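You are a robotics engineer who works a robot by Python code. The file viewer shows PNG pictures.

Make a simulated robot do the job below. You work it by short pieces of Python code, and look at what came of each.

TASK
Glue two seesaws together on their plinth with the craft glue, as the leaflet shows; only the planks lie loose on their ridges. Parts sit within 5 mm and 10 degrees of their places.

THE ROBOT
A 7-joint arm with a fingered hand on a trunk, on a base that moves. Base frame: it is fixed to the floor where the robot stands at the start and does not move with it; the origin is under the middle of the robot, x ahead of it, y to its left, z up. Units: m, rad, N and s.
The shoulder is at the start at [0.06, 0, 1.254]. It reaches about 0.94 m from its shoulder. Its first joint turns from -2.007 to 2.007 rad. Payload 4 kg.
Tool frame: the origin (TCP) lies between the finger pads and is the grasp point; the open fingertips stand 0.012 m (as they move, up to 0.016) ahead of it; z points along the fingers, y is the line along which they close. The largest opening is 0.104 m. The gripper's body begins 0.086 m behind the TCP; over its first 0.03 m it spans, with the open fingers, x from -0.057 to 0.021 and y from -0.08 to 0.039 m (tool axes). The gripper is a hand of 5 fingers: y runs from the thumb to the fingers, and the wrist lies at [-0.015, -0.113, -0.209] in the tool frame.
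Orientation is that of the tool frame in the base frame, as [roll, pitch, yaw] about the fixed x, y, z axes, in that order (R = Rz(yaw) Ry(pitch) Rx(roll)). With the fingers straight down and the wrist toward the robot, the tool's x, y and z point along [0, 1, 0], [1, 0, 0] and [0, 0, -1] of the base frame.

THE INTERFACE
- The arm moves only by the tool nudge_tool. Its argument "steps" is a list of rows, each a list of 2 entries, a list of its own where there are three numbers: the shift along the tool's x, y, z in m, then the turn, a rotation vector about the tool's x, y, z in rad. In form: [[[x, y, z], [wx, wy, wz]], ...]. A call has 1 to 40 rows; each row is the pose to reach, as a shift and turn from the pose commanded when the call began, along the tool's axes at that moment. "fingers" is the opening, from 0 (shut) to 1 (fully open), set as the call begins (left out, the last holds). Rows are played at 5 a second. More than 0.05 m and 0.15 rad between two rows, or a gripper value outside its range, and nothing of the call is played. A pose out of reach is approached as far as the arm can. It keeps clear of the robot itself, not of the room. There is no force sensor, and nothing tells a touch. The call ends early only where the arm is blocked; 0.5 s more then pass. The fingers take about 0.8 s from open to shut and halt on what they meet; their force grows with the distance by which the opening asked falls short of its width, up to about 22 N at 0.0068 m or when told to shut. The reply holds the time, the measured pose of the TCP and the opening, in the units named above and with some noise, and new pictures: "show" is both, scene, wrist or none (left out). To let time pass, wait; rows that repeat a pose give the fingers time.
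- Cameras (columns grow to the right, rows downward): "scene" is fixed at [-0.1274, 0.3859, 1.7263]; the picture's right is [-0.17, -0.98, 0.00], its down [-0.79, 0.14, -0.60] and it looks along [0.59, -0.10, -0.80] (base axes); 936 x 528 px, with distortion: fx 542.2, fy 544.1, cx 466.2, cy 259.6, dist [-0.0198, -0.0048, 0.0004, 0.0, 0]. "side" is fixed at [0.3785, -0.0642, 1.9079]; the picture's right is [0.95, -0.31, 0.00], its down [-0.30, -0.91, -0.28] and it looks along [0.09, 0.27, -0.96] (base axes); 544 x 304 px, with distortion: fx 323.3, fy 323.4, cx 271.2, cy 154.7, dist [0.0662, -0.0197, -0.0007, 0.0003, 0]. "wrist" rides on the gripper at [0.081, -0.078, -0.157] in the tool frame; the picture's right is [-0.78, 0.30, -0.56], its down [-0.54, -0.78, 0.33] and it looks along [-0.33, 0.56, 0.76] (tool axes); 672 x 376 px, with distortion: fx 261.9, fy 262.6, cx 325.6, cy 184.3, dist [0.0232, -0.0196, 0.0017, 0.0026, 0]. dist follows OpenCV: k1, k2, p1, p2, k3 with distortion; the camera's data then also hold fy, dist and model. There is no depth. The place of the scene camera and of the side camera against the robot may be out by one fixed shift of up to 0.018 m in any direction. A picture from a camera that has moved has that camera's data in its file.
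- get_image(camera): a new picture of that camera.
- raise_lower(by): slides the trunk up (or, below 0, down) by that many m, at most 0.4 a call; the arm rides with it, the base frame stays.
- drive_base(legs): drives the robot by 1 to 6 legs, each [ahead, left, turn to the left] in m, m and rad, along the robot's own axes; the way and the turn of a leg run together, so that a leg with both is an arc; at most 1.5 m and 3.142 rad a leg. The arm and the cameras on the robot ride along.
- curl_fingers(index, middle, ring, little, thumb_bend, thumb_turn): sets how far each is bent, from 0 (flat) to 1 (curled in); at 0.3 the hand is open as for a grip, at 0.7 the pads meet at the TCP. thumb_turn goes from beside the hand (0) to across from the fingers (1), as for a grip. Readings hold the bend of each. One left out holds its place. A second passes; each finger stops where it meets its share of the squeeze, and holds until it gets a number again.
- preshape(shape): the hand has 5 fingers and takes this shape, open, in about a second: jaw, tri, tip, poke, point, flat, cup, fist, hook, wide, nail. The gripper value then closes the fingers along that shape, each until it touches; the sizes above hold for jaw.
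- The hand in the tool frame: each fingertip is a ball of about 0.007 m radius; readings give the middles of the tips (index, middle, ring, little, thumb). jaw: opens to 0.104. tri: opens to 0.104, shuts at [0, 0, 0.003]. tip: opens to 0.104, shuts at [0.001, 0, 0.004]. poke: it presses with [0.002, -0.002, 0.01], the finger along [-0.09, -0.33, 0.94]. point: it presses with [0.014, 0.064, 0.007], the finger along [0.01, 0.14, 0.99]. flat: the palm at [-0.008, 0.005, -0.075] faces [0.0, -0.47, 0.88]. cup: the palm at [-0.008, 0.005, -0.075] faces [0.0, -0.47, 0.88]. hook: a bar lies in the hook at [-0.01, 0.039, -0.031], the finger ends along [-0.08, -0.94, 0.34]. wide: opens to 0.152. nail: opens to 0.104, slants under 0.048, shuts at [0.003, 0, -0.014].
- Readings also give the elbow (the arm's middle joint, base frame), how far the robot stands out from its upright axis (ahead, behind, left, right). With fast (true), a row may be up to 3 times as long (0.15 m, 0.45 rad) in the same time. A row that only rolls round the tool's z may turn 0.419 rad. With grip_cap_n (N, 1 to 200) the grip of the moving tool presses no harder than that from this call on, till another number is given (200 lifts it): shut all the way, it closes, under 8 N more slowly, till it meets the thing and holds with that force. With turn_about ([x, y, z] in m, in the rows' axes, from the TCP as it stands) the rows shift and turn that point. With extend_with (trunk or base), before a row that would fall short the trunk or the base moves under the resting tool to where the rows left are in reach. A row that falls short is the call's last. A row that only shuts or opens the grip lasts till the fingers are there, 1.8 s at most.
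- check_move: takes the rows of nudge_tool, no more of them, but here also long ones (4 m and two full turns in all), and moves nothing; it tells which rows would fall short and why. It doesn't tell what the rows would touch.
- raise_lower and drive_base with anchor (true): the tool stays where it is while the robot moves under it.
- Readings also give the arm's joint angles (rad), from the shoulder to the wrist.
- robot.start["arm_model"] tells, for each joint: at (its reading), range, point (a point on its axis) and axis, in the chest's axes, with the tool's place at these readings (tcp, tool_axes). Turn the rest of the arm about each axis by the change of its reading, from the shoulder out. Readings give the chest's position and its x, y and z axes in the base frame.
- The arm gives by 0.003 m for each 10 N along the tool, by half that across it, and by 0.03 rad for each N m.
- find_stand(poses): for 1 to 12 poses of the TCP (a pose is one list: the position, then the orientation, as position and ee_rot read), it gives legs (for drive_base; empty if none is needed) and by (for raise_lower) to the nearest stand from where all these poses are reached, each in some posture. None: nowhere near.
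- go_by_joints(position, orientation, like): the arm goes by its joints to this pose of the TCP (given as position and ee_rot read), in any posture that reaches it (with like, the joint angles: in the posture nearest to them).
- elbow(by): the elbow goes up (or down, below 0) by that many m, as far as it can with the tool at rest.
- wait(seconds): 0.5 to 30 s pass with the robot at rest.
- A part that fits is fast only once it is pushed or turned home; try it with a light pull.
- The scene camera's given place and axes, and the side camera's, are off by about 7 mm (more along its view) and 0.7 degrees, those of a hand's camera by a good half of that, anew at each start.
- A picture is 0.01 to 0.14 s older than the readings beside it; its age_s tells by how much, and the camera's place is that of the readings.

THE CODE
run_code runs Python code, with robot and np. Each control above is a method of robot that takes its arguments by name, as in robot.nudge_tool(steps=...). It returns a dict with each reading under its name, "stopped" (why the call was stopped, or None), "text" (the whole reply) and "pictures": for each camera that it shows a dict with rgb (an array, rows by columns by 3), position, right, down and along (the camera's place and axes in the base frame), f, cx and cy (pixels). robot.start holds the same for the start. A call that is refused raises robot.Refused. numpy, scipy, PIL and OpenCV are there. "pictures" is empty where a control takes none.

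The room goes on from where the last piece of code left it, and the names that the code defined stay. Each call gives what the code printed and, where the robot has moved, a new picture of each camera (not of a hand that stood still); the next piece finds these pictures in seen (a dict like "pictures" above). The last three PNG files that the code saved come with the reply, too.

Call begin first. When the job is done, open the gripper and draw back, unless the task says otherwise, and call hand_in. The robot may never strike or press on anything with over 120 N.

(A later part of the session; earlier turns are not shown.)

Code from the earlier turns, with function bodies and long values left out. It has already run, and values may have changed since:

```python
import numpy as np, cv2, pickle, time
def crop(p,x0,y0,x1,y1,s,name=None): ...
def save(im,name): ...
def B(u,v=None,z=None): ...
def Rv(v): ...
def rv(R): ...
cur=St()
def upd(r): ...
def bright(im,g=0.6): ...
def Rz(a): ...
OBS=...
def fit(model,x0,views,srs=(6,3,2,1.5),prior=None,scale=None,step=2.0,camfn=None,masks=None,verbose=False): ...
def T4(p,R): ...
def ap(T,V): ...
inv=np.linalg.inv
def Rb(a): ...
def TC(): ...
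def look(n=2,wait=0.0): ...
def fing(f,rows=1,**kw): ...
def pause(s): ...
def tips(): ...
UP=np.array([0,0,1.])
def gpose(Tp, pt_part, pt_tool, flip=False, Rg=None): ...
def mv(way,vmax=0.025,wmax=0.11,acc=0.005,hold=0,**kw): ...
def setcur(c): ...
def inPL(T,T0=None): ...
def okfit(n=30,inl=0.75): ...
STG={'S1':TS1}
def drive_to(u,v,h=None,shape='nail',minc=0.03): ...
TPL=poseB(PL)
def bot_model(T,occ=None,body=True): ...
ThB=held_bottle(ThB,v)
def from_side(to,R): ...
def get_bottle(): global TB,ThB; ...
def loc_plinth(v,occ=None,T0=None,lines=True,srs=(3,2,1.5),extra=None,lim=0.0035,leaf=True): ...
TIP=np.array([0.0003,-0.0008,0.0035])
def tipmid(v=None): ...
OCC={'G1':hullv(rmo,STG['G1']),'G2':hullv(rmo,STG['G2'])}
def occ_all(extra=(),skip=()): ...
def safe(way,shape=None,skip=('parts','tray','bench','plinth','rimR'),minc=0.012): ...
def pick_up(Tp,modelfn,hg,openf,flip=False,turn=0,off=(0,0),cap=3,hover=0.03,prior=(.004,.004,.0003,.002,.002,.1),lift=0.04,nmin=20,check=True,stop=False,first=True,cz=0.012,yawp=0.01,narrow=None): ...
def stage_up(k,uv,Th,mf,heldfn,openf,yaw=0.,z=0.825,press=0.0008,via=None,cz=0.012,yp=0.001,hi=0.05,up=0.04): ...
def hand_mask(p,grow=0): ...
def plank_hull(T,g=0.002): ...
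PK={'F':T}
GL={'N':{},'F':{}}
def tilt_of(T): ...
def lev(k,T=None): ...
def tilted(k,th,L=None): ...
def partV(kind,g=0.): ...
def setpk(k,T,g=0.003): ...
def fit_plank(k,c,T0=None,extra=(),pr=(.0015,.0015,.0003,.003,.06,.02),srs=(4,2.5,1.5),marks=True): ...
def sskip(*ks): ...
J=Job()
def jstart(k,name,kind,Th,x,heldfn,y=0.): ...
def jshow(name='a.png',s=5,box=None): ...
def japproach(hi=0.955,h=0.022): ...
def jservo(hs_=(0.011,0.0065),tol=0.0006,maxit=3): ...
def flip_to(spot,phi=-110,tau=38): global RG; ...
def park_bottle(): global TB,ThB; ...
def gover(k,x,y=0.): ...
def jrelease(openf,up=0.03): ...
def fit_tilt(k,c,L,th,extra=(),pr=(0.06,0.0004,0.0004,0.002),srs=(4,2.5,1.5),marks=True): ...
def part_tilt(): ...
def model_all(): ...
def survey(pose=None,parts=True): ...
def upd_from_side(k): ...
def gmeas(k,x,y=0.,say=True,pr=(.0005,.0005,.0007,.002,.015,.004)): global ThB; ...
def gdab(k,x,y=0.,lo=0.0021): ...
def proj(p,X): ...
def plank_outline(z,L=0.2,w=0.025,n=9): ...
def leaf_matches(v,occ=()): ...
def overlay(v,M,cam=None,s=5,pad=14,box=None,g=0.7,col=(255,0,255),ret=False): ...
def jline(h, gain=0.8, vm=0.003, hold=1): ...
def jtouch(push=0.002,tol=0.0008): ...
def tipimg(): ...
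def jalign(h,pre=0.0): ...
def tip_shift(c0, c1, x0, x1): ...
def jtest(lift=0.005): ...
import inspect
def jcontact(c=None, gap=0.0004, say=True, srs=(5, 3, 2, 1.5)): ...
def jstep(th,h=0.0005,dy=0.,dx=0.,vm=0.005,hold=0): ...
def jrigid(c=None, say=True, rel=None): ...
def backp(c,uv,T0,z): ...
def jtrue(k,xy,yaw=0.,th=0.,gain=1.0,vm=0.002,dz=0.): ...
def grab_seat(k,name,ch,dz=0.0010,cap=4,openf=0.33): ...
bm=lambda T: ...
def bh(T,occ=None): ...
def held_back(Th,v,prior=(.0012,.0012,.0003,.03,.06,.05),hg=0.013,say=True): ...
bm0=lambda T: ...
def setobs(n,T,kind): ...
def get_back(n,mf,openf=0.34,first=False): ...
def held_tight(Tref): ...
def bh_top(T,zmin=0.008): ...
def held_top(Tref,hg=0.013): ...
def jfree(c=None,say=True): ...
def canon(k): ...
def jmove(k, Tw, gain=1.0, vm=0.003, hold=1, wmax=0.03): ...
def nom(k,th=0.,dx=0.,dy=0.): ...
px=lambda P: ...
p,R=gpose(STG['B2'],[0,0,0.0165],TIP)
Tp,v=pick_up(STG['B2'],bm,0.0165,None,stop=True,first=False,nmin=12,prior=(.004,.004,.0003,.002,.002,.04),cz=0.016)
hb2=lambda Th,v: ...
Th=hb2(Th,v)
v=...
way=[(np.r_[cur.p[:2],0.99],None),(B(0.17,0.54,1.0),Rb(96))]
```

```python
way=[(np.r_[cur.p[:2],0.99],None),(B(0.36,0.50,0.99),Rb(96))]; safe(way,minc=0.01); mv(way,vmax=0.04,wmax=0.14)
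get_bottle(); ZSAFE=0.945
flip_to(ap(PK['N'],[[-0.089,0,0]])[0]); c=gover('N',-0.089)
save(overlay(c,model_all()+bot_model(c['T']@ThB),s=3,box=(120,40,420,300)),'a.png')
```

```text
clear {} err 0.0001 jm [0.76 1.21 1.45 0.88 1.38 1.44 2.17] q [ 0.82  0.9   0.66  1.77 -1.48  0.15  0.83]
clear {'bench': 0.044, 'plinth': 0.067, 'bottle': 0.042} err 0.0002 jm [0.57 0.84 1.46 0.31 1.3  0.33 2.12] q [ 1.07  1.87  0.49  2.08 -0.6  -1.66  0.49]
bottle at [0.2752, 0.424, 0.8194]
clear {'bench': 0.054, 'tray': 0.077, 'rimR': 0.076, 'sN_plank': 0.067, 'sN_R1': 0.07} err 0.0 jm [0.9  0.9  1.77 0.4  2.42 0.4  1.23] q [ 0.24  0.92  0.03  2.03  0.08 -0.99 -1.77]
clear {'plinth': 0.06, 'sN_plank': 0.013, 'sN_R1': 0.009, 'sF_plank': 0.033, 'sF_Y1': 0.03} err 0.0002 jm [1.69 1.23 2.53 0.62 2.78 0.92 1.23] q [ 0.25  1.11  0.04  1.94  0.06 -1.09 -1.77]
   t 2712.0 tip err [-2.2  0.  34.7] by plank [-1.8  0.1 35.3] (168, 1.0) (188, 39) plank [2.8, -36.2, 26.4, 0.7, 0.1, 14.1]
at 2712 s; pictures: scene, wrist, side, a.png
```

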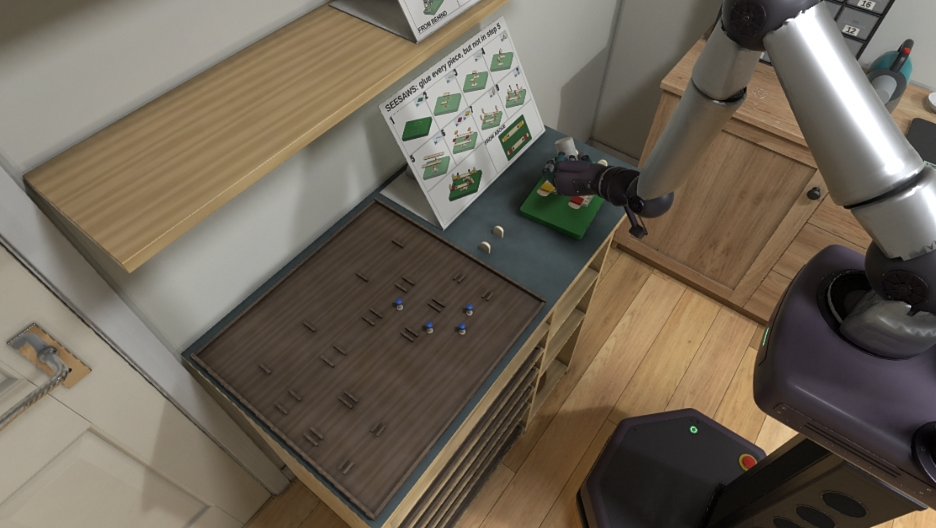

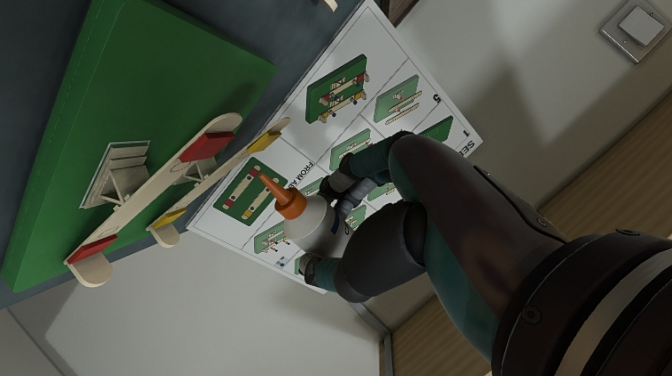

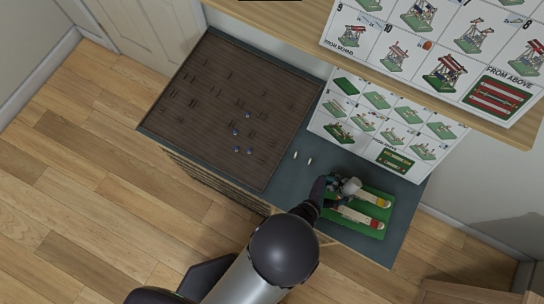

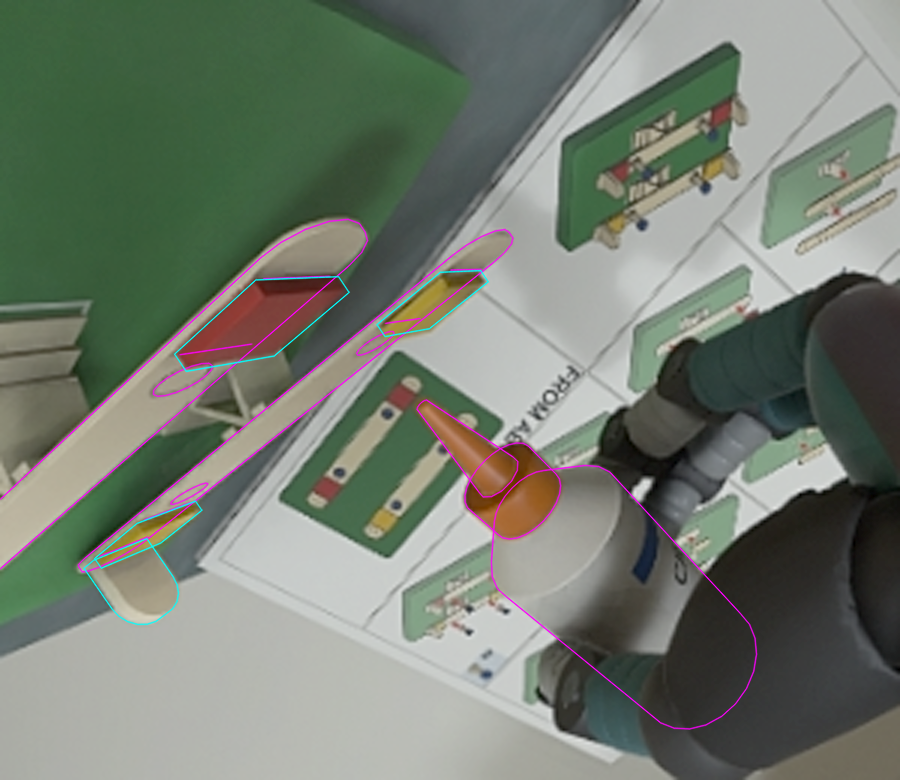

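```python
im1,t1=gdab('N',-0.0890)
gover('F',-0.0888); im2,t2=gdab('F',-0.0888); print(t1,t2)
save(np.vstack([im1,im2]),'a.png')
```

```text
t 2713.4 tip err [-0.1 -2.9 14.3] by plank [-0.2 -2.9 14.1] (146, 0.99) (201, 30) plank [3.0, -36.2, 26.5, 0.7, 0.1, 14.1]
   t 2714.3 tip err [-0.3  1.6  5. ] by plank [-0.3  1.7  5.1] (149, 0.99) (206, 29) plank [3.0, -36.3, 26.6, 0.7, 0.1, 14.0]
   t 2715.6 tip err [-0.1  0.4  0.6] by plank [-0.2  0.5  1.7] (165, 0.98) (203, 26) plank [3.0, -36.3, 26.4, 0.7, 0.1, 13.5]
clear {'bench': 0.08, 'plinth': 0.059, 'sF_plank': 0.012, 'sF_Y1': 0.009, 'sN_plank': 0.057, 'sN_R1': 0.061} err 0.0002 jm [1.7  1.27 2.53 0.65 2.72 1.01 1.19] q [ 0.19  1.16  0.04  1.7   0.14 -0.9  -1.81]
   t 2722.2 tip err [-0.5  0.6 35.8] by plank [-0.6  0.5 35.6] (162, 0.98) (75, 46) plank [2.2, 36.6, 26.6, -0.1, -0.3, 14.2]
   t 2723.3 tip err [-0.2  0.3 13.6] by plank [-0.4  0.5 13.5] (152, 0.99) (113, 35) plank [2.4, 36.5, 26.6, -0.0, -0.3, 14.2]
   t 2724.2 tip err [ 0.6 -0.1  4.7] by plank [0.5 0.  5.1] (146, 1.0) (120, 44) plank [2.5, 36.5, 26.5, 0.0, -0.3, 14.0]
   t 2725.3 tip err [-0.4 -0.7  2.3] by plank [-0.6 -0.6  2.3] (150, 0.99) (124, 43) plank [2.6, 36.5, 26.5, 0.0, -0.3, 14.2]
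2715.6 2725.3
at 2727 s; pictures: scene, wrist, side, a.png
```

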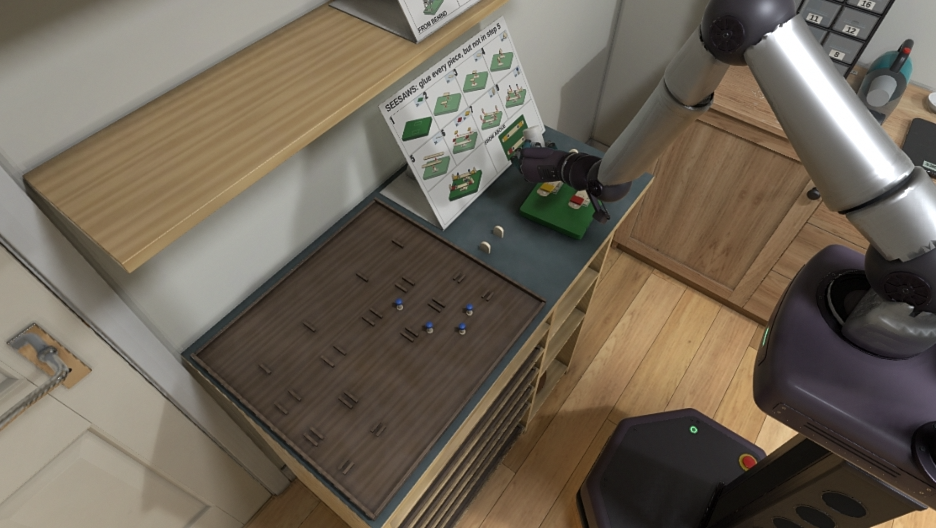

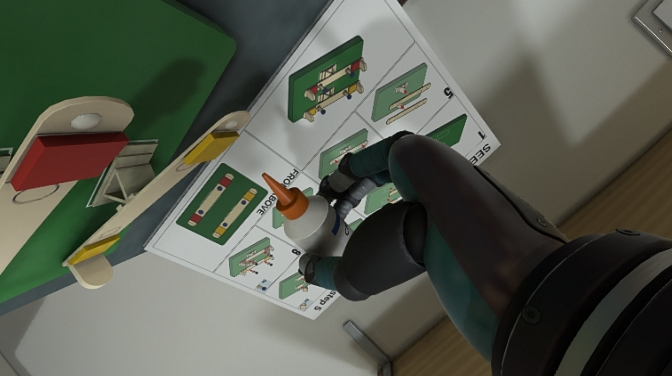

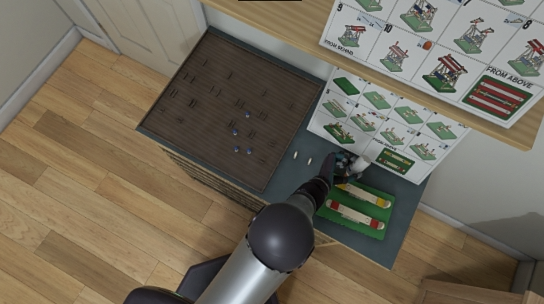

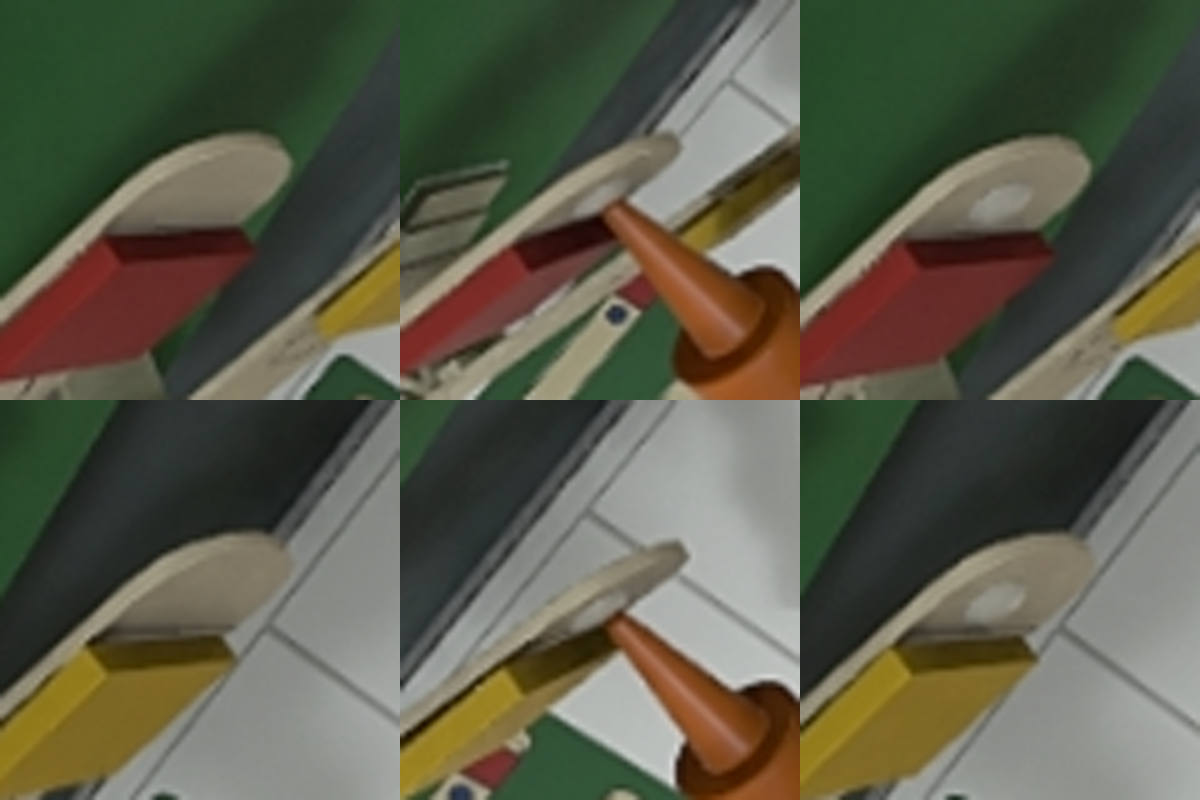

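```python
park_bottle(); from_side(B(0.28,0.57,0.97),Rb(96.4)); upd(robot.preshape(shape='tip')); fing(0.34)
def get_back(n,mf,openf=None,first=False):
    OBS.pop('x'+n,None)
    Th,v=pick_up(STG[n],mf,0.013,openf,first=first,nmin=12,cap=3,prior=(.004,.004,.0003,.002,.002,.04),cz=0.016)
    Th[1,3]=tipmid(v)[1]; Th=held_back(Th,v); okfit(30,0.7); return Th
Th=get_back('B1',bm0); print(cur.t); canon('N'); canon('F')
jstart('N','B1','back',Th,-0.0880,held_back)
japproach(0.975,h=0.022); Tref=J.Th.copy(); jshow(s=6,box=(240,160,390,300))
```

```text
clear {'bench': 0.015, 'tray': 0.06, 'plinth': 0.063, 'rimR': 0.059, 'sN_plank': 0.057, 'sN_R1': 0.066, 'sF_plank': 0.058, 'sF_Y1': 0.054} err 0.0 jm [0.9  0.85 1.75 0.42 2.45 0.43 1.2 ] q [ 1.02  1.86  0.7   2.06 -0.41 -1.55  0.32]
parked [0.2748, 0.4247, 0.8202, 0.0, -0.9, -0.2] 191 0.93 t 2740.0
clear {'bench': 0.065, 'bottle': 0.04} err 0.0002 jm [0.59 0.89 1.46 0.3  1.57 0.38 2.14] q [ 0.44  0.96  0.45  1.56 -1.29  0.14  0.86]
clear {'leaflet': 0.078, 'bottle': 0.064, 'xB2': 0.046, 'sF_plank': 0.066} err 0.0 jm [1.62 1.27 2.26 1.1  1.83 1.85 2.26] q [ 0.13  1.16  0.01  1.45 -0.92 -0.16  0.74]
hover [0.2853, 0.5763, 0.8195, 6.9, -0.0, -0.1] 38 0.21 0.0343
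low [  0.4  -0.9 -14.4]
at [ 0.5  0.3 -0.3]
w 0.0161 0.016 [[-0.8, 15.0, 3.9], [0.1, -17.2, 3.2]]
held foot [-0.5 -1.3 16.8] mid [-0.7 -1.   3.8] [-1.1  0.8 -0.8] 66 0.11 0.92 s -0.003 tips [-0.4 -1.1  3.6]
2758.4
clear {'xB2': 0.062, 'sF_plank': 0.042, 'sF_Y1': 0.039} err 0.0002 jm [0.64 1.27 1.47 0.96 1.71 1.6  2.21] q [ 1.25  1.33  0.99  1.68 -1.08  0.29  0.01]
held foot [ 0.2 -1.6 16.8] mid [ 0.1 -1.7  3.8] [ 0.4  0.5 -2. ] 73 0.05 0.93 s -0.004 tips [-0.  -0.8  3.6]
   t 2763.6 plank [3.0, -36.3, 26.4, 0.6, 0.0, 14.1] (60, 0.97) part err [1.6, 0.7, 22.8, -1.2, 1.5, -0.2]
at 2764 s; pictures: scene, wrist, side, a.png
```

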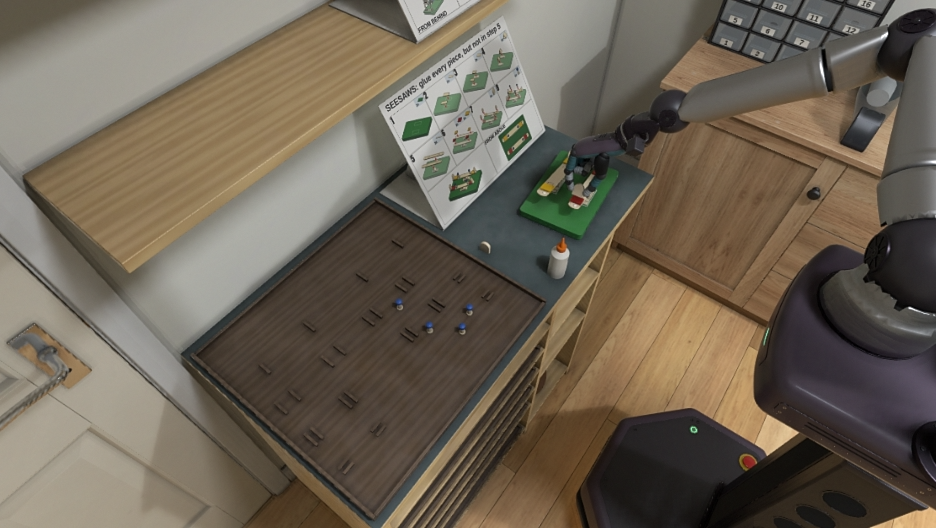

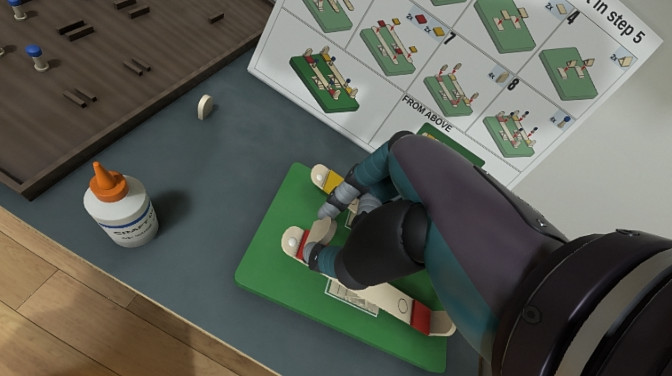

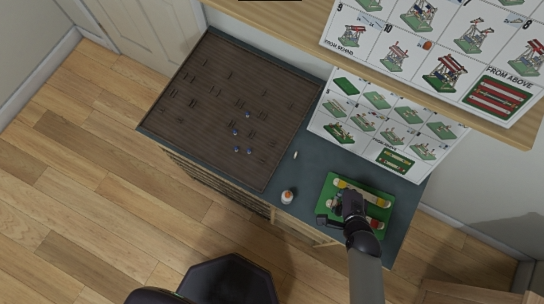

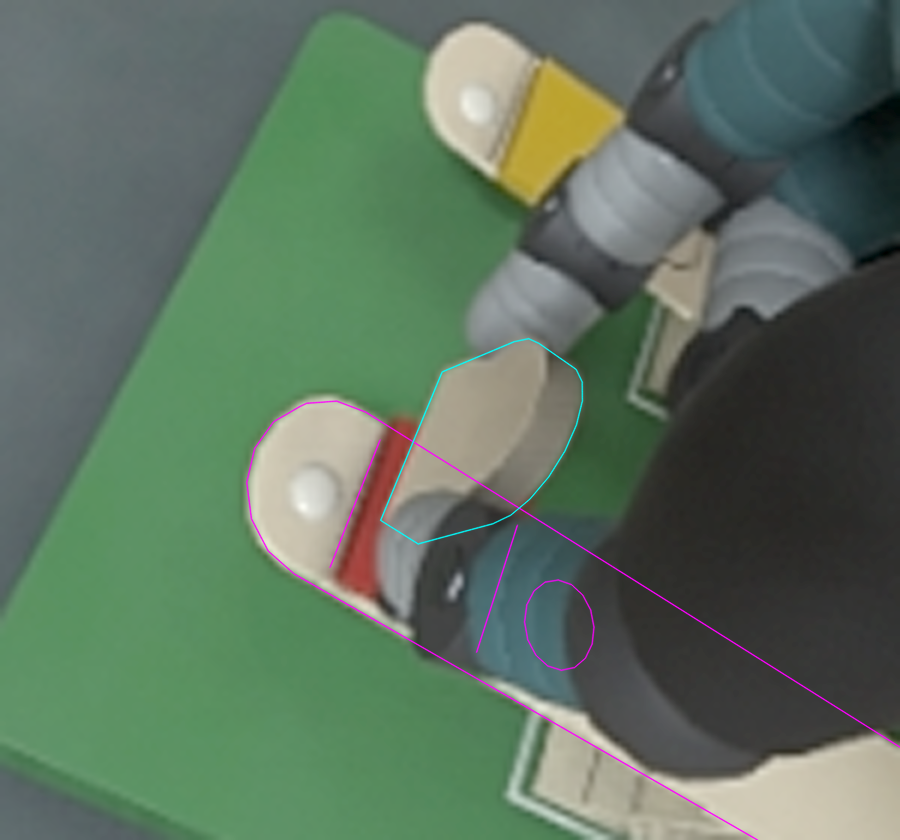

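```python
c=J.c; m=hand_mask(c); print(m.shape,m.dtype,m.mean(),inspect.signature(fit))
im=c['rgb'].copy(); cs,_=cv2.findContours((m>0).astype(np.uint8),cv2.RETR_LIST,cv2.CHAIN_APPROX_NONE); im=cv2.resize(im,None,fx=2,fy=2,interpolation=cv2.INTER_CUBIC); cv2.drawContours(im,[x*2 for x in cs],-1,(255,255,0),1); save(im,'a.png')
```

```text
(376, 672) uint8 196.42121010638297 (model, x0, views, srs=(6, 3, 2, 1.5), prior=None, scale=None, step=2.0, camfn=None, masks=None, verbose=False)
at 2764 s; pictures: a.png
```

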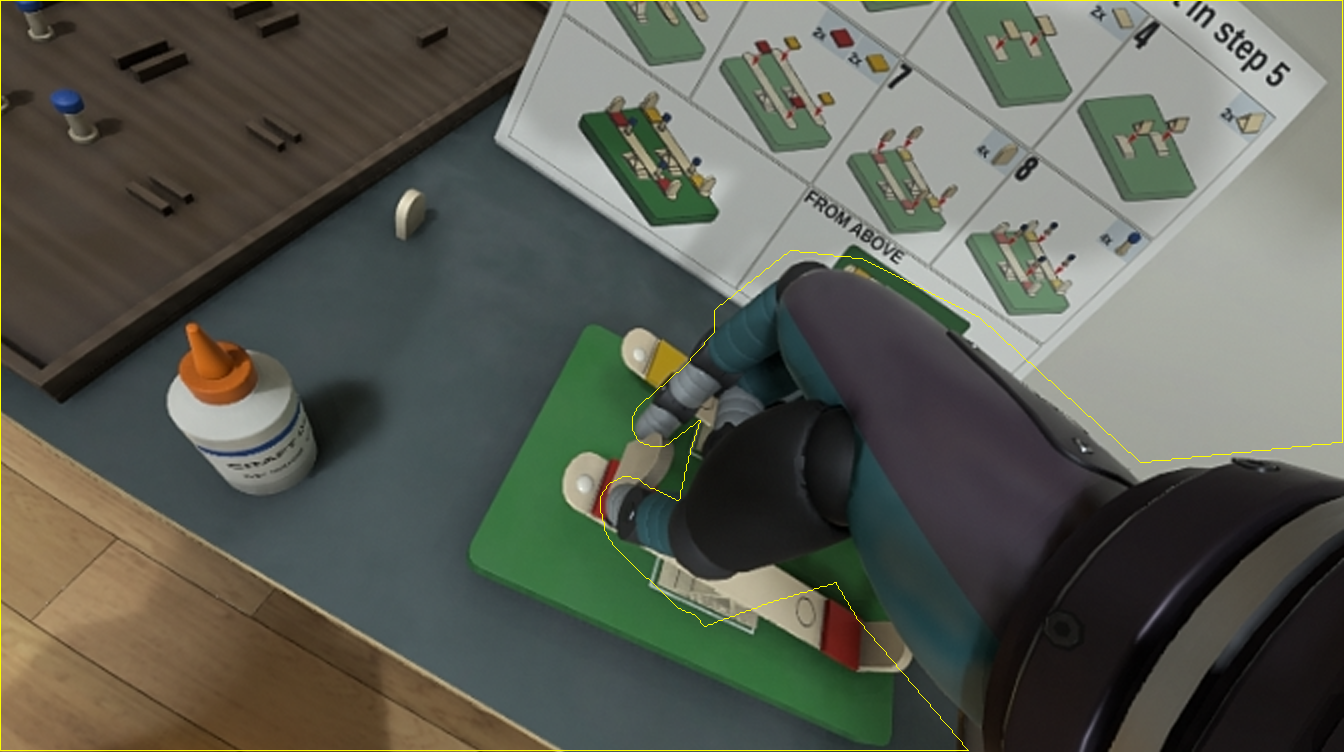

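```python
_hm1=hand_mask
def hand_mask(p,grow=0):
    m=_hm1(p,grow); rd=p['rd']
    if rd is not None and rd['shape']=='tip' and rd['gripper_width']<0.03:
        m=m.copy(); cv2.fillPoly(m,[np.array([(300,275),(318,282),(333,286),(348,295),(365,295),(385,287),(405,281),(421,276),(428,292),(448,325),(473,357),(483,375),(300,375)],np.int32)],255)
    return m
def jmeas(th=None,held=True,free=False,say=True,n=2,wide=False):
    k=J.k; v=look(n)
    if held:
        Th=J.heldfn(J.Th,v)
        if fit.n>=12 and fit.inl>0.6: J.Th=Th
        else: print('   (held fit poor, kept)')
    th=J.th if th is None else th
    hull=ap(v['T']@J.Th,partV(J.kind,0.0015)); G=tilted(k,th,J.L)
    OCC['P'+k]=plank_hull(G,0.005)
    for n_,(Tr,kind) in GL[k].items(): OCC[n_]=ap(G@Tr,partV(kind,0.005))
    c=loc_plinth(v,occ=occ_all([hull])); okfit(30,0.6); setcur(c); srs=(7,4,2.5,1.5) if wide else (4,2.5,1.5)
    if J.s>0: T=fit_plank(k,c,G,extra=[hull],srs=srs)
    elif free: T=fit_tilt(k,c,J.L,th,[hull],pr=(0.001,0.001,0.001,0.01),srs=srs)
    else: T=fit_tilt(k,c,J.L,th,[hull],pr=(0.02,0.002,0.002,0.03),srs=srs)
    J.n=(fit.n,round(fit.inl,2)); okfit(12,0.5); setpk(k,T); J.th=tilt_of(T); J.c=c
    J.e=inv(T@J.rel)@c['T']@J.Th; J.err=inPL(c['T']@J.Th,T@J.rel)
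    if free and J.s>0: J.L=lev(k)
    if say: print('   t %.1f'%cur.t,'plank',inPL(T),J.n,'part err',J.err)
    return c
J.heldfn=held_top(Tref); jservo(hs_=(0.012,0.007),maxit=1); jalign(0.0055,0.02); jshow(s=4,box=(260,160,480,350))
```

```text
held foot [ 0.3 -1.7 16.8] [ 0.5  0.7 -2.1] 46 0.18 0.83 tips [-0.  -0.8  3.6]
   t 2764.6 plank [3.1, -36.2, 26.4, 0.7, 0.1, 14.1] (80, 0.96) part err [-0.7, -1.0, 11.7, 0.1, 0.1, 0.2]
held foot [ 0.3 -1.7 16.8] [ 0.5  0.7 -2.1] 46 0.16 0.83 tips [-0.  -0.8  3.6]
   t 2765.4 plank [2.8, -36.4, 26.4, 0.7, 0.1, 14.1] (83, 0.98) part err [0.3, 0.8, 6.8, 0.2, -0.1, 0.1]
held foot [ 0.3 -1.7 16.8] [ 0.4  0.6 -2. ] 45 0.2 0.84 tips [-0.  -0.8  3.6]
   t 2765.9 plank [3.2, -36.2, 26.3, 0.7, 0.1, 14.1] (81, 0.95) part err [0.1, 0.6, 7.3, -0.2, 0.1, -0.2]
held foot [ 0.3 -1.7 16.8] [ 0.4  0.6 -2.1] 44 0.2 0.84 tips [-0.  -0.8  3.6]
   t 2766.8 plank [3.0, -36.4, 26.4, 0.9, 0.1, 14.1] (81, 0.96) part err [-0.2, 1.4, 4.3, -0.4, 0.1, -1.1]
at 2767 s; pictures: scene, wrist, side, a.png
```

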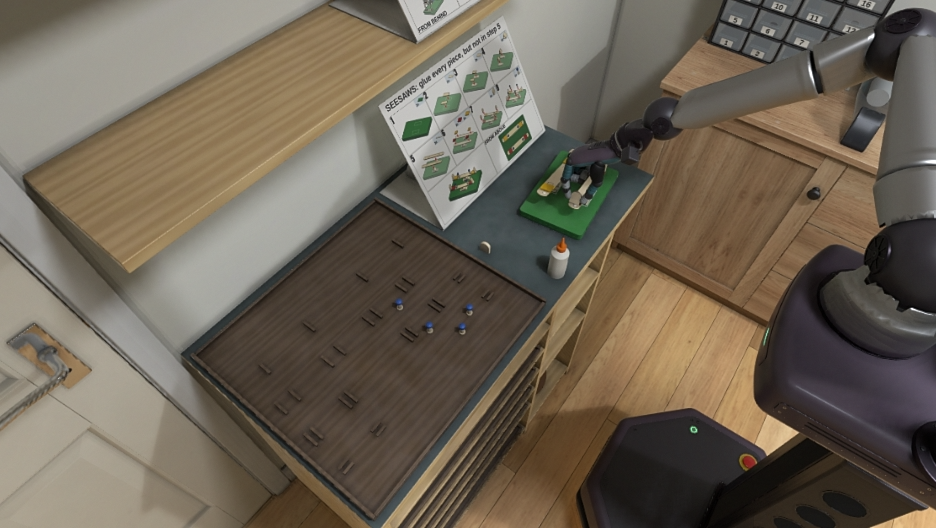

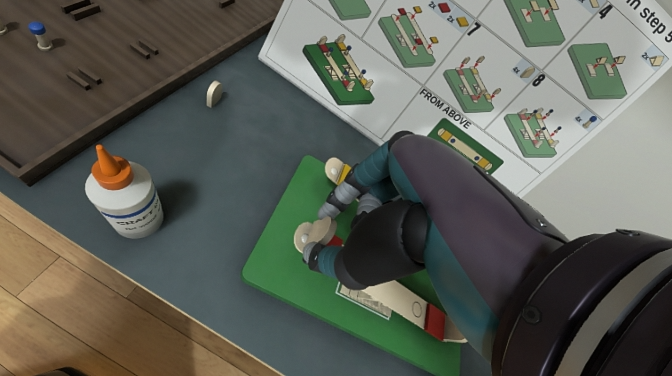

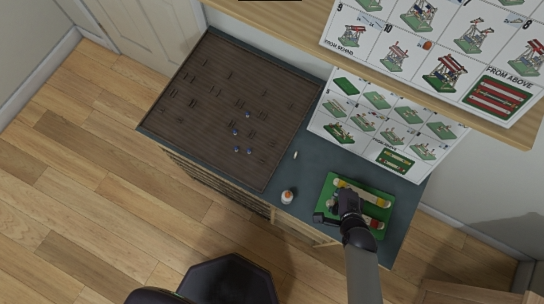

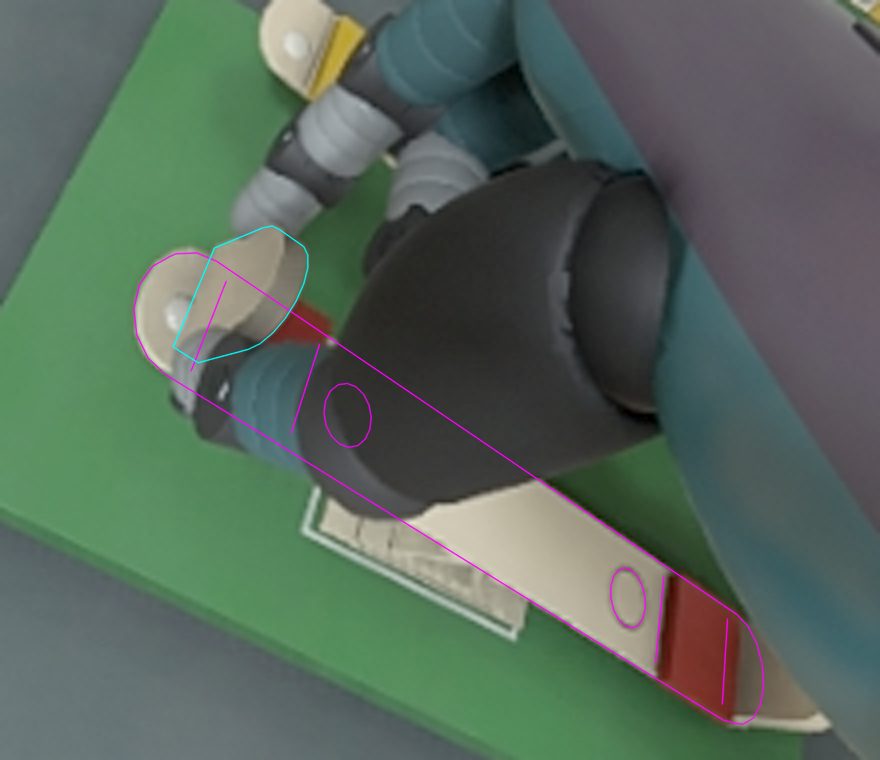

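```python
jtouch(push=0.0018); jshow(s=4,box=(260,160,480,350))
```

```text
held foot [ 0.3 -1.7 16.8] [ 0.4  0.6 -2. ] 45 0.2 0.82 tips [-0.  -0.8  3.6]
   t 2767.3 plank [2.9, -36.3, 26.4, 0.6, 0.0, 14.1] (78, 0.96) part err [-0.4, -0.0, 3.3, -0.1, 0.1, -1.1]
held foot [ 0.4 -1.5 16.8] [ 0.5  0.8 -2.1] 44 0.21 0.91 tips [ 0.2 -0.   3.8]
   t 2768.1 plank [3.7, -36.2, 26.2, 0.8, 0.1, 11.8] (75, 1.0) part err [-0.7, -0.4, 1.2, -0.3, 0.1, 1.3]
at 2769 s; pictures: scene, wrist, side, a.png
```

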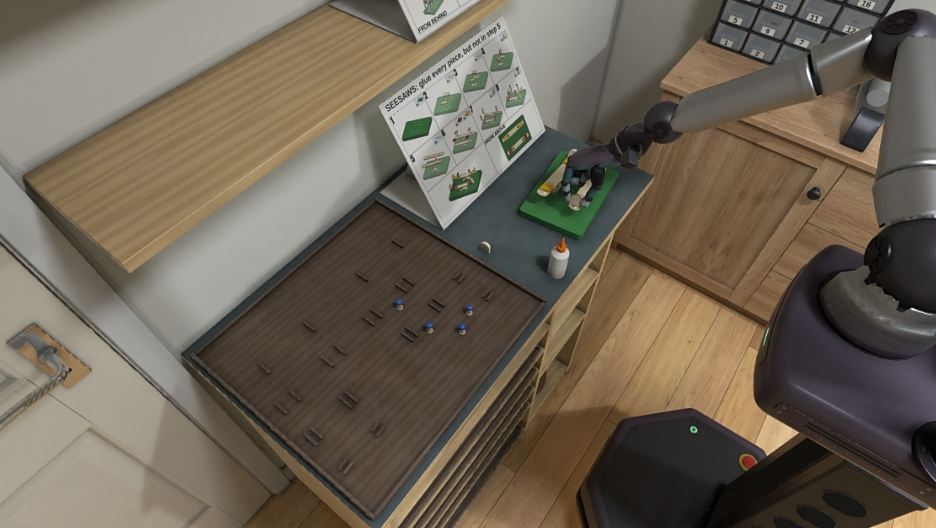

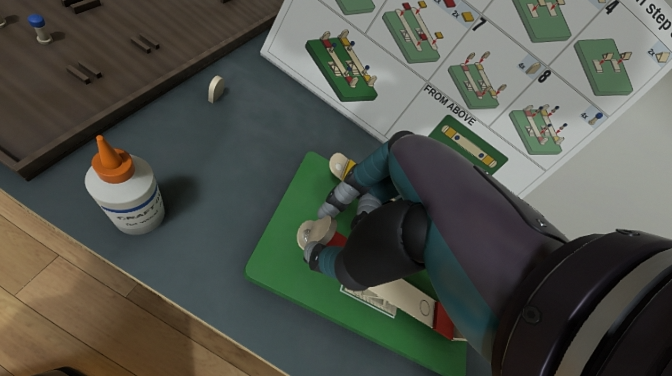

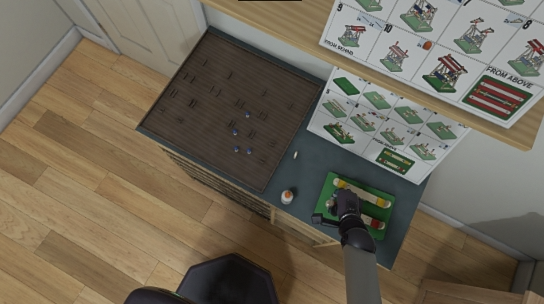

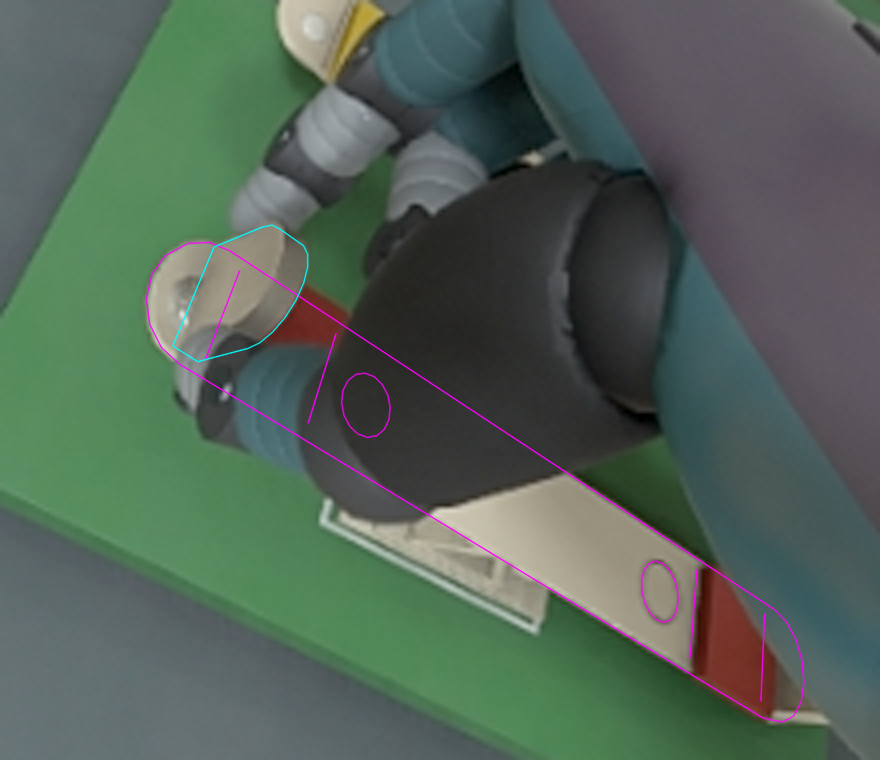

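```python
def jfree(c=None,say=True):
    c=c or J.c; hull=ap(c['T']@J.Th,partV(J.kind,0.0015))
    T=fit_plank(J.k,c,PK[J.k],extra=[hull],pr=(.003,.003,.002,.005,.06,.03),srs=(4,2.5,1.5)); setpk(J.k,T); J.th=tilt_of(T); J.e=inv(T@J.rel)@c['T']@J.Th; J.err=inPL(c['T']@J.Th,T@J.rel)
    if say: print('   free: plank',inPL(T),fit.n,round(fit.inl,2),'err',J.err,'tip z',np.round(ap(inv(TPL)@T,[[0.1*np.sign(J.th),0,-0.002]])[0][2]*1000,1))
pause(20); jmeas(); jfree(); c0=J.c; tip_shift.T=PK['N'].copy(); T=PK['N']; im1=tipimg()
mv([(cur.p-T[:3,0]*0.003,None,0.0015)],hold=2); jmeas(wide=True); jfree(); print('shift px',tip_shift(c0,J.c,0.036,0.056))
save(np.hstack([bright(crop(x,280,200,470,350,4),0.7) for x in (c0,J.c)]),'a.png')
```

```text
held foot [ 0.6 -2.3 16.8] [ 0.5  0.9 -2.1] 42 0.2 0.9 tips [ 0.4 -2.   3.8]
   t 2792.2 plank [4.5, -36.8, 26.0, 0.8, 0.1, 11.8] (79, 0.99) part err [-1.5, -0.6, 1.2, -0.3, 0.2, 1.4]
   free: plank [3.9, -37.4, 27.5, 1.1, 0.2, 12.5] 81 0.99 err [-0.6, 0.6, -1.3, -0.7, 0.1, 0.7] tip z 3.9
held foot [-0.  -2.1 16.8] [ 0.4  0.5 -2.2] 44 0.16 0.91 tips [-0.1 -1.4  3. ]
   t 2795.3 plank [2.1, -37.8, 26.5, 0.0, -0.1, 10.9] (83, 0.95) part err [-1.8, -0.5, 2.3, 0.4, 0.1, 1.8]
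   free: plank [1.2, -38.7, 28.7, 0.5, 0.1, 11.9] 85 1.0 err [-0.5, 1.1, -1.2, -0.1, -0.0, 0.9] tip z 6.0
shift px [0.92 2.11 0.99]
at 2797 s; pictures: scene, wrist, side, a.png
```

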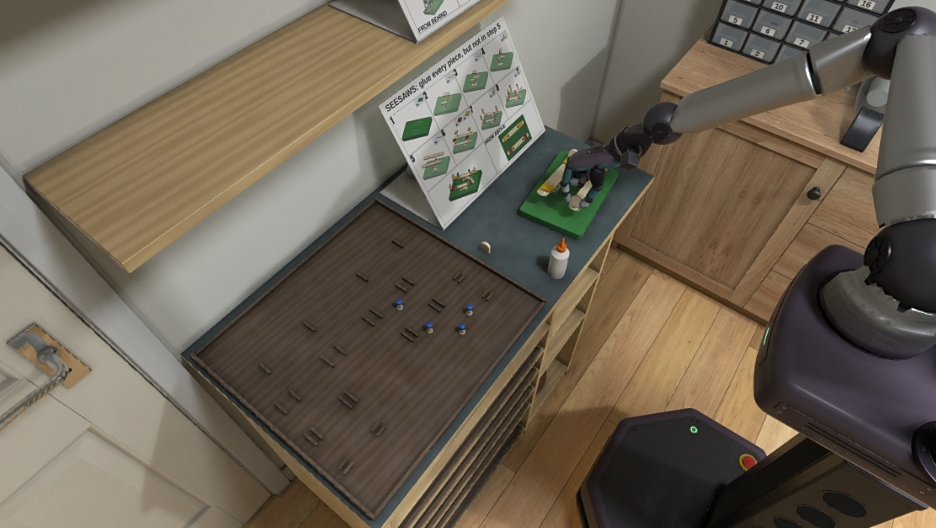

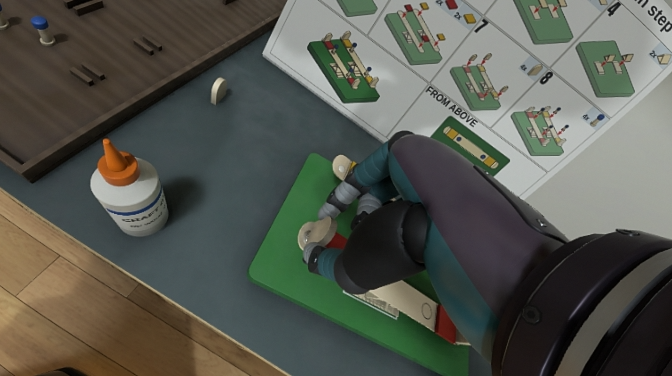

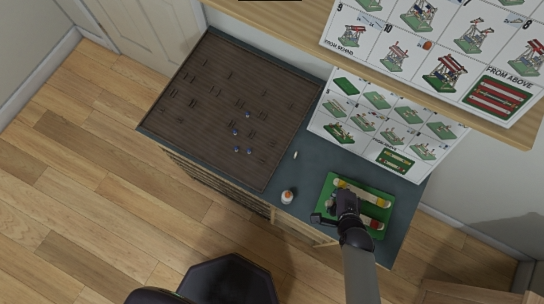

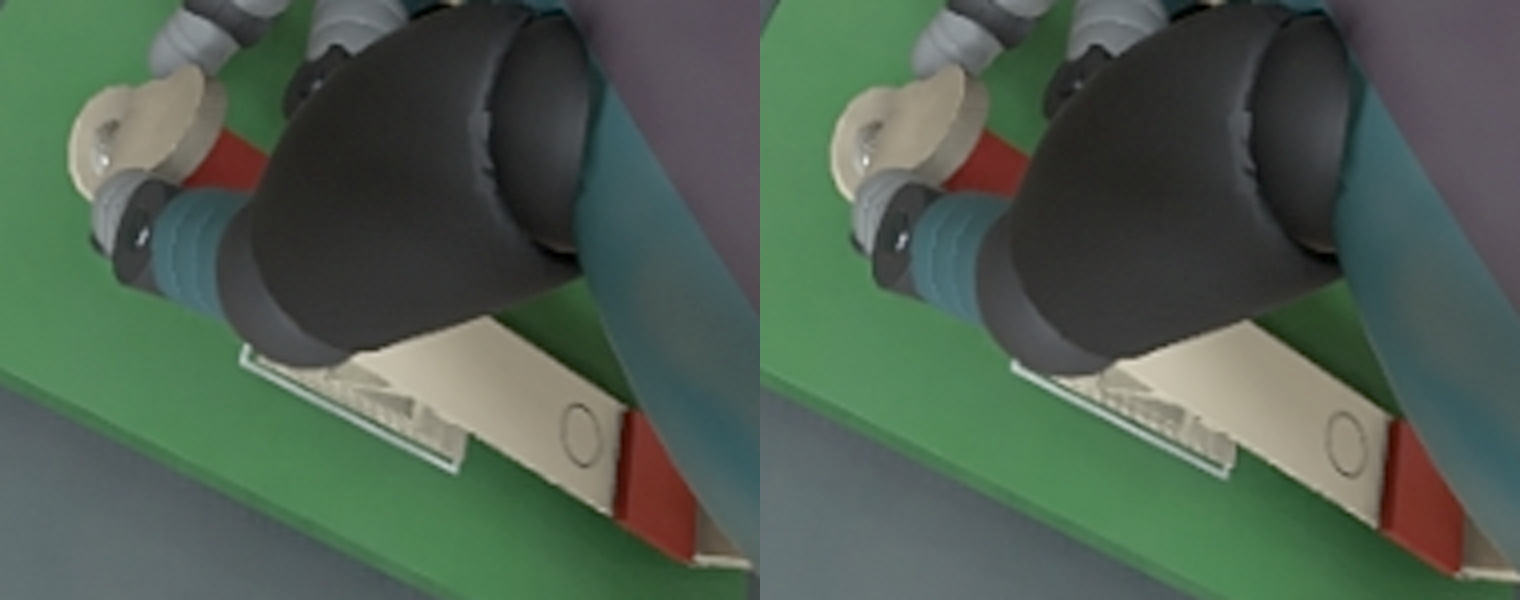

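```python
jmove('N',nom('N',6.0),vm=0.005,wmax=0.04,hold=0); jmove('N',nom('N',0.0),vm=0.004,wmax=0.04)
jshow(s=4,box=(260,160,480,350))
```

```text
clear {'sF_plank': 0.019, 'sF_Y1': 0.019} err 0.0001 jm [0.81 1.42 1.71 0.95 1.72 1.82 2.77] q [ 0.98  1.17  0.64  1.7  -1.14  0.02  0.24]
held foot [-0.1 -2.  16.8] [ 0.4  0.5 -2. ] 44 0.11 0.89 tips [-0.1 -1.4  3. ]
   t 2803.0 plank [2.5, -35.1, 26.2, 0.7, 0.0, 5.3] (84, 0.96) part err [-1.4, 0.2, 1.0, -0.7, 0.2, 1.7]
   free: plank [1.2, -36.0, 28.7, 1.1, 0.2, 6.4] 86 0.99 err [0.2, 1.8, -3.1, -1.1, 0.1, 0.5] tip z 15.5
clear {'sF_plank': 0.015, 'sF_Y1': 0.016} err 0.0001 jm [1.07 1.36 2.04 0.91 1.78 1.77 2.73] q [ 0.62  1.05  0.23  1.74 -0.87 -0.24  0.23]
held foot [ 0.2 -2.3 16.8] [ 0.3 -0.3 -2.3] 45 0.12 0.89 tips [-0.1 -1.4  3. ]
   t 2809.8 plank [3.6, -35.1, 26.3, -0.6, 0.1, -3.4] (79, 0.95) part err [-2.0, -0.4, 1.0, -0.5, -0.0, 3.0]
   free: plank [2.4, -35.9, 28.0, -0.3, 0.2, -2.5] 90 0.98 err [-1.0, 0.9, -2.0, -0.8, -0.1, 2.2] tip z 21.6
at 2811 s; pictures: scene, wrist, side, a.png
```

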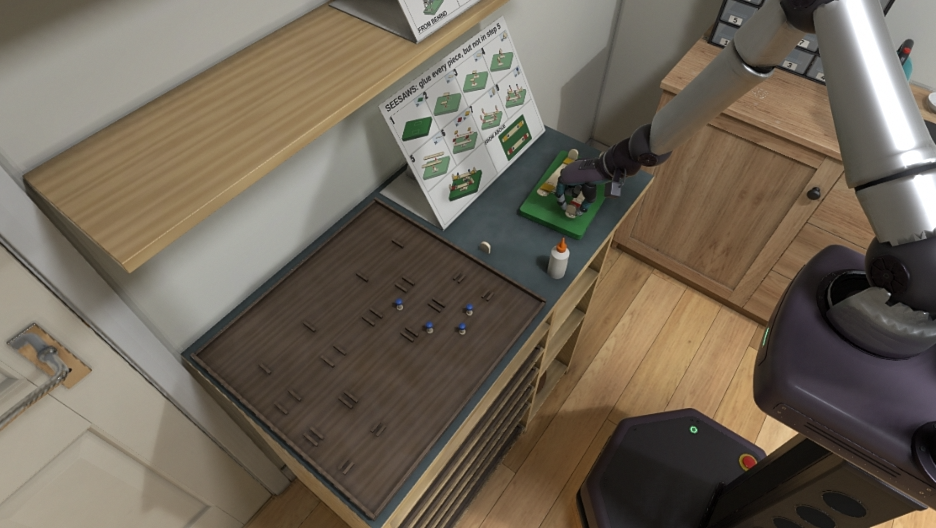

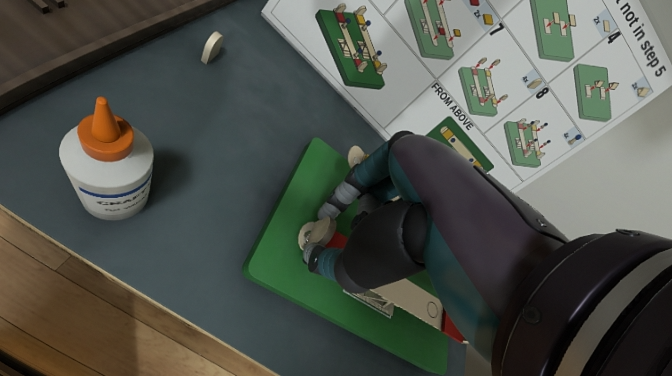

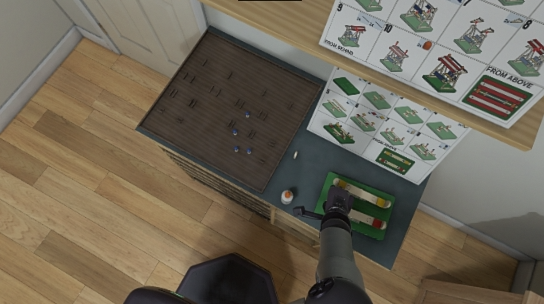

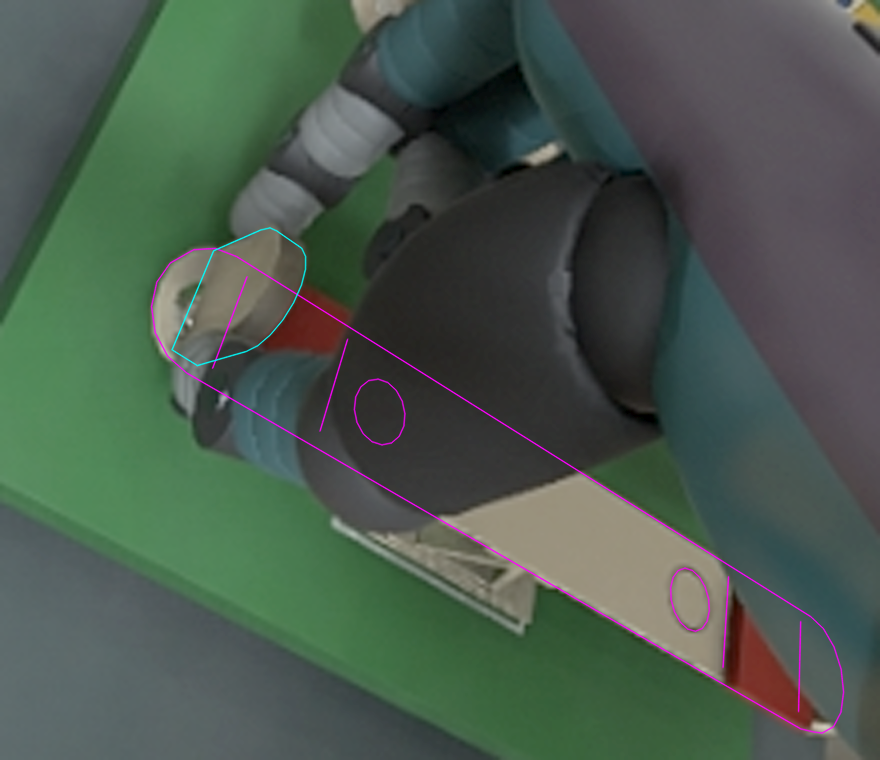

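```python
def jmove(k,Tw,gain=1.0,vm=0.003,hold=1,wmax=0.03,rg=1.0):
    Tn=PK[k]; Pp=ap(Tn@J.rel,[[0,0,0]])[0]; Pw=ap(Tw@J.rel,[[0,0,0]])[0]; w=rv(Tn[:3,:3].T@Tw[:3,:3]); w[0]=0; w[1]*=rg; Rw=Rv(Tn[:3,:3]@w*gain)
    T=T4(Pp+(Pw-Pp)*gain-Rw@Pp,Rw)@T4(cur.p,cur.R); way=[(T[:3,3],T[:3,:3],vm)]; safe(way,skip=sskip(k),minc=0.0); mv(way,hold=hold,wmax=wmax)
    J.L=lev(k,Tw); setpk(k,Tw); jmeas(th=tilt_of(Tw),wide=True)
    if J.s>0: jfree()
jmeas(th=np.radians(-3.4)); jmove('N',nom('N',0.0),rg=0.5,vm=0.004)
v=jrelease(0.34); GL['N']['B1']=(T4([-0.0888,-0.0002,0],Rz(-0.3)),'back'); c=loc_plinth(v,occ=occ_all()); setcur(c)
T=fit_tilt('N',c,lev('N'),0,[],pr=(0.08,0.003,0.003,0.03),srs=(7,4,2.5,1.5)); print(inPL(T),fit.n,round(fit.inl,2),cur.t); setpk('N',T)
save(overlay(c,model_all(),s=4,box=(230,130,480,350)),'a.png')
```

```text
held foot [ 0.4 -2.2 16.8] [ 0.3 -0.4 -2.3] 41 0.28 0.83 tips [-0.1 -1.4  3. ]
   t 2809.8 plank [3.9, -34.8, 26.3, -0.5, 0.1, -3.8] (83, 0.95) part err [-2.5, -0.6, 1.7, -0.6, -0.0, 3.4]
clear {'sF_plank': 0.016, 'sF_Y1': 0.018} err 0.0 jm [1.23 1.37 2.22 0.91 1.9  1.8  2.76] q [ 0.73  1.06  0.35  1.74 -0.96 -0.18  0.24]
held foot [ 0.1 -1.7 16.8] [ 0.4  0.2 -2.1] 45 0.15 0.82 tips [-0.2 -0.7  4. ]
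   t 2818.1 plank [0.9, -37.2, 26.1, 0.8, 0.0, 0.8] (89, 0.96) part err [-0.9, 1.0, -0.2, -1.2, -0.1, 1.3]
[1.1, -37.1, 26.1, 0.4, 0.0, -0.1] 64 0.98 2823.0
at 2823 s; pictures: scene, wrist, side, a.png
```

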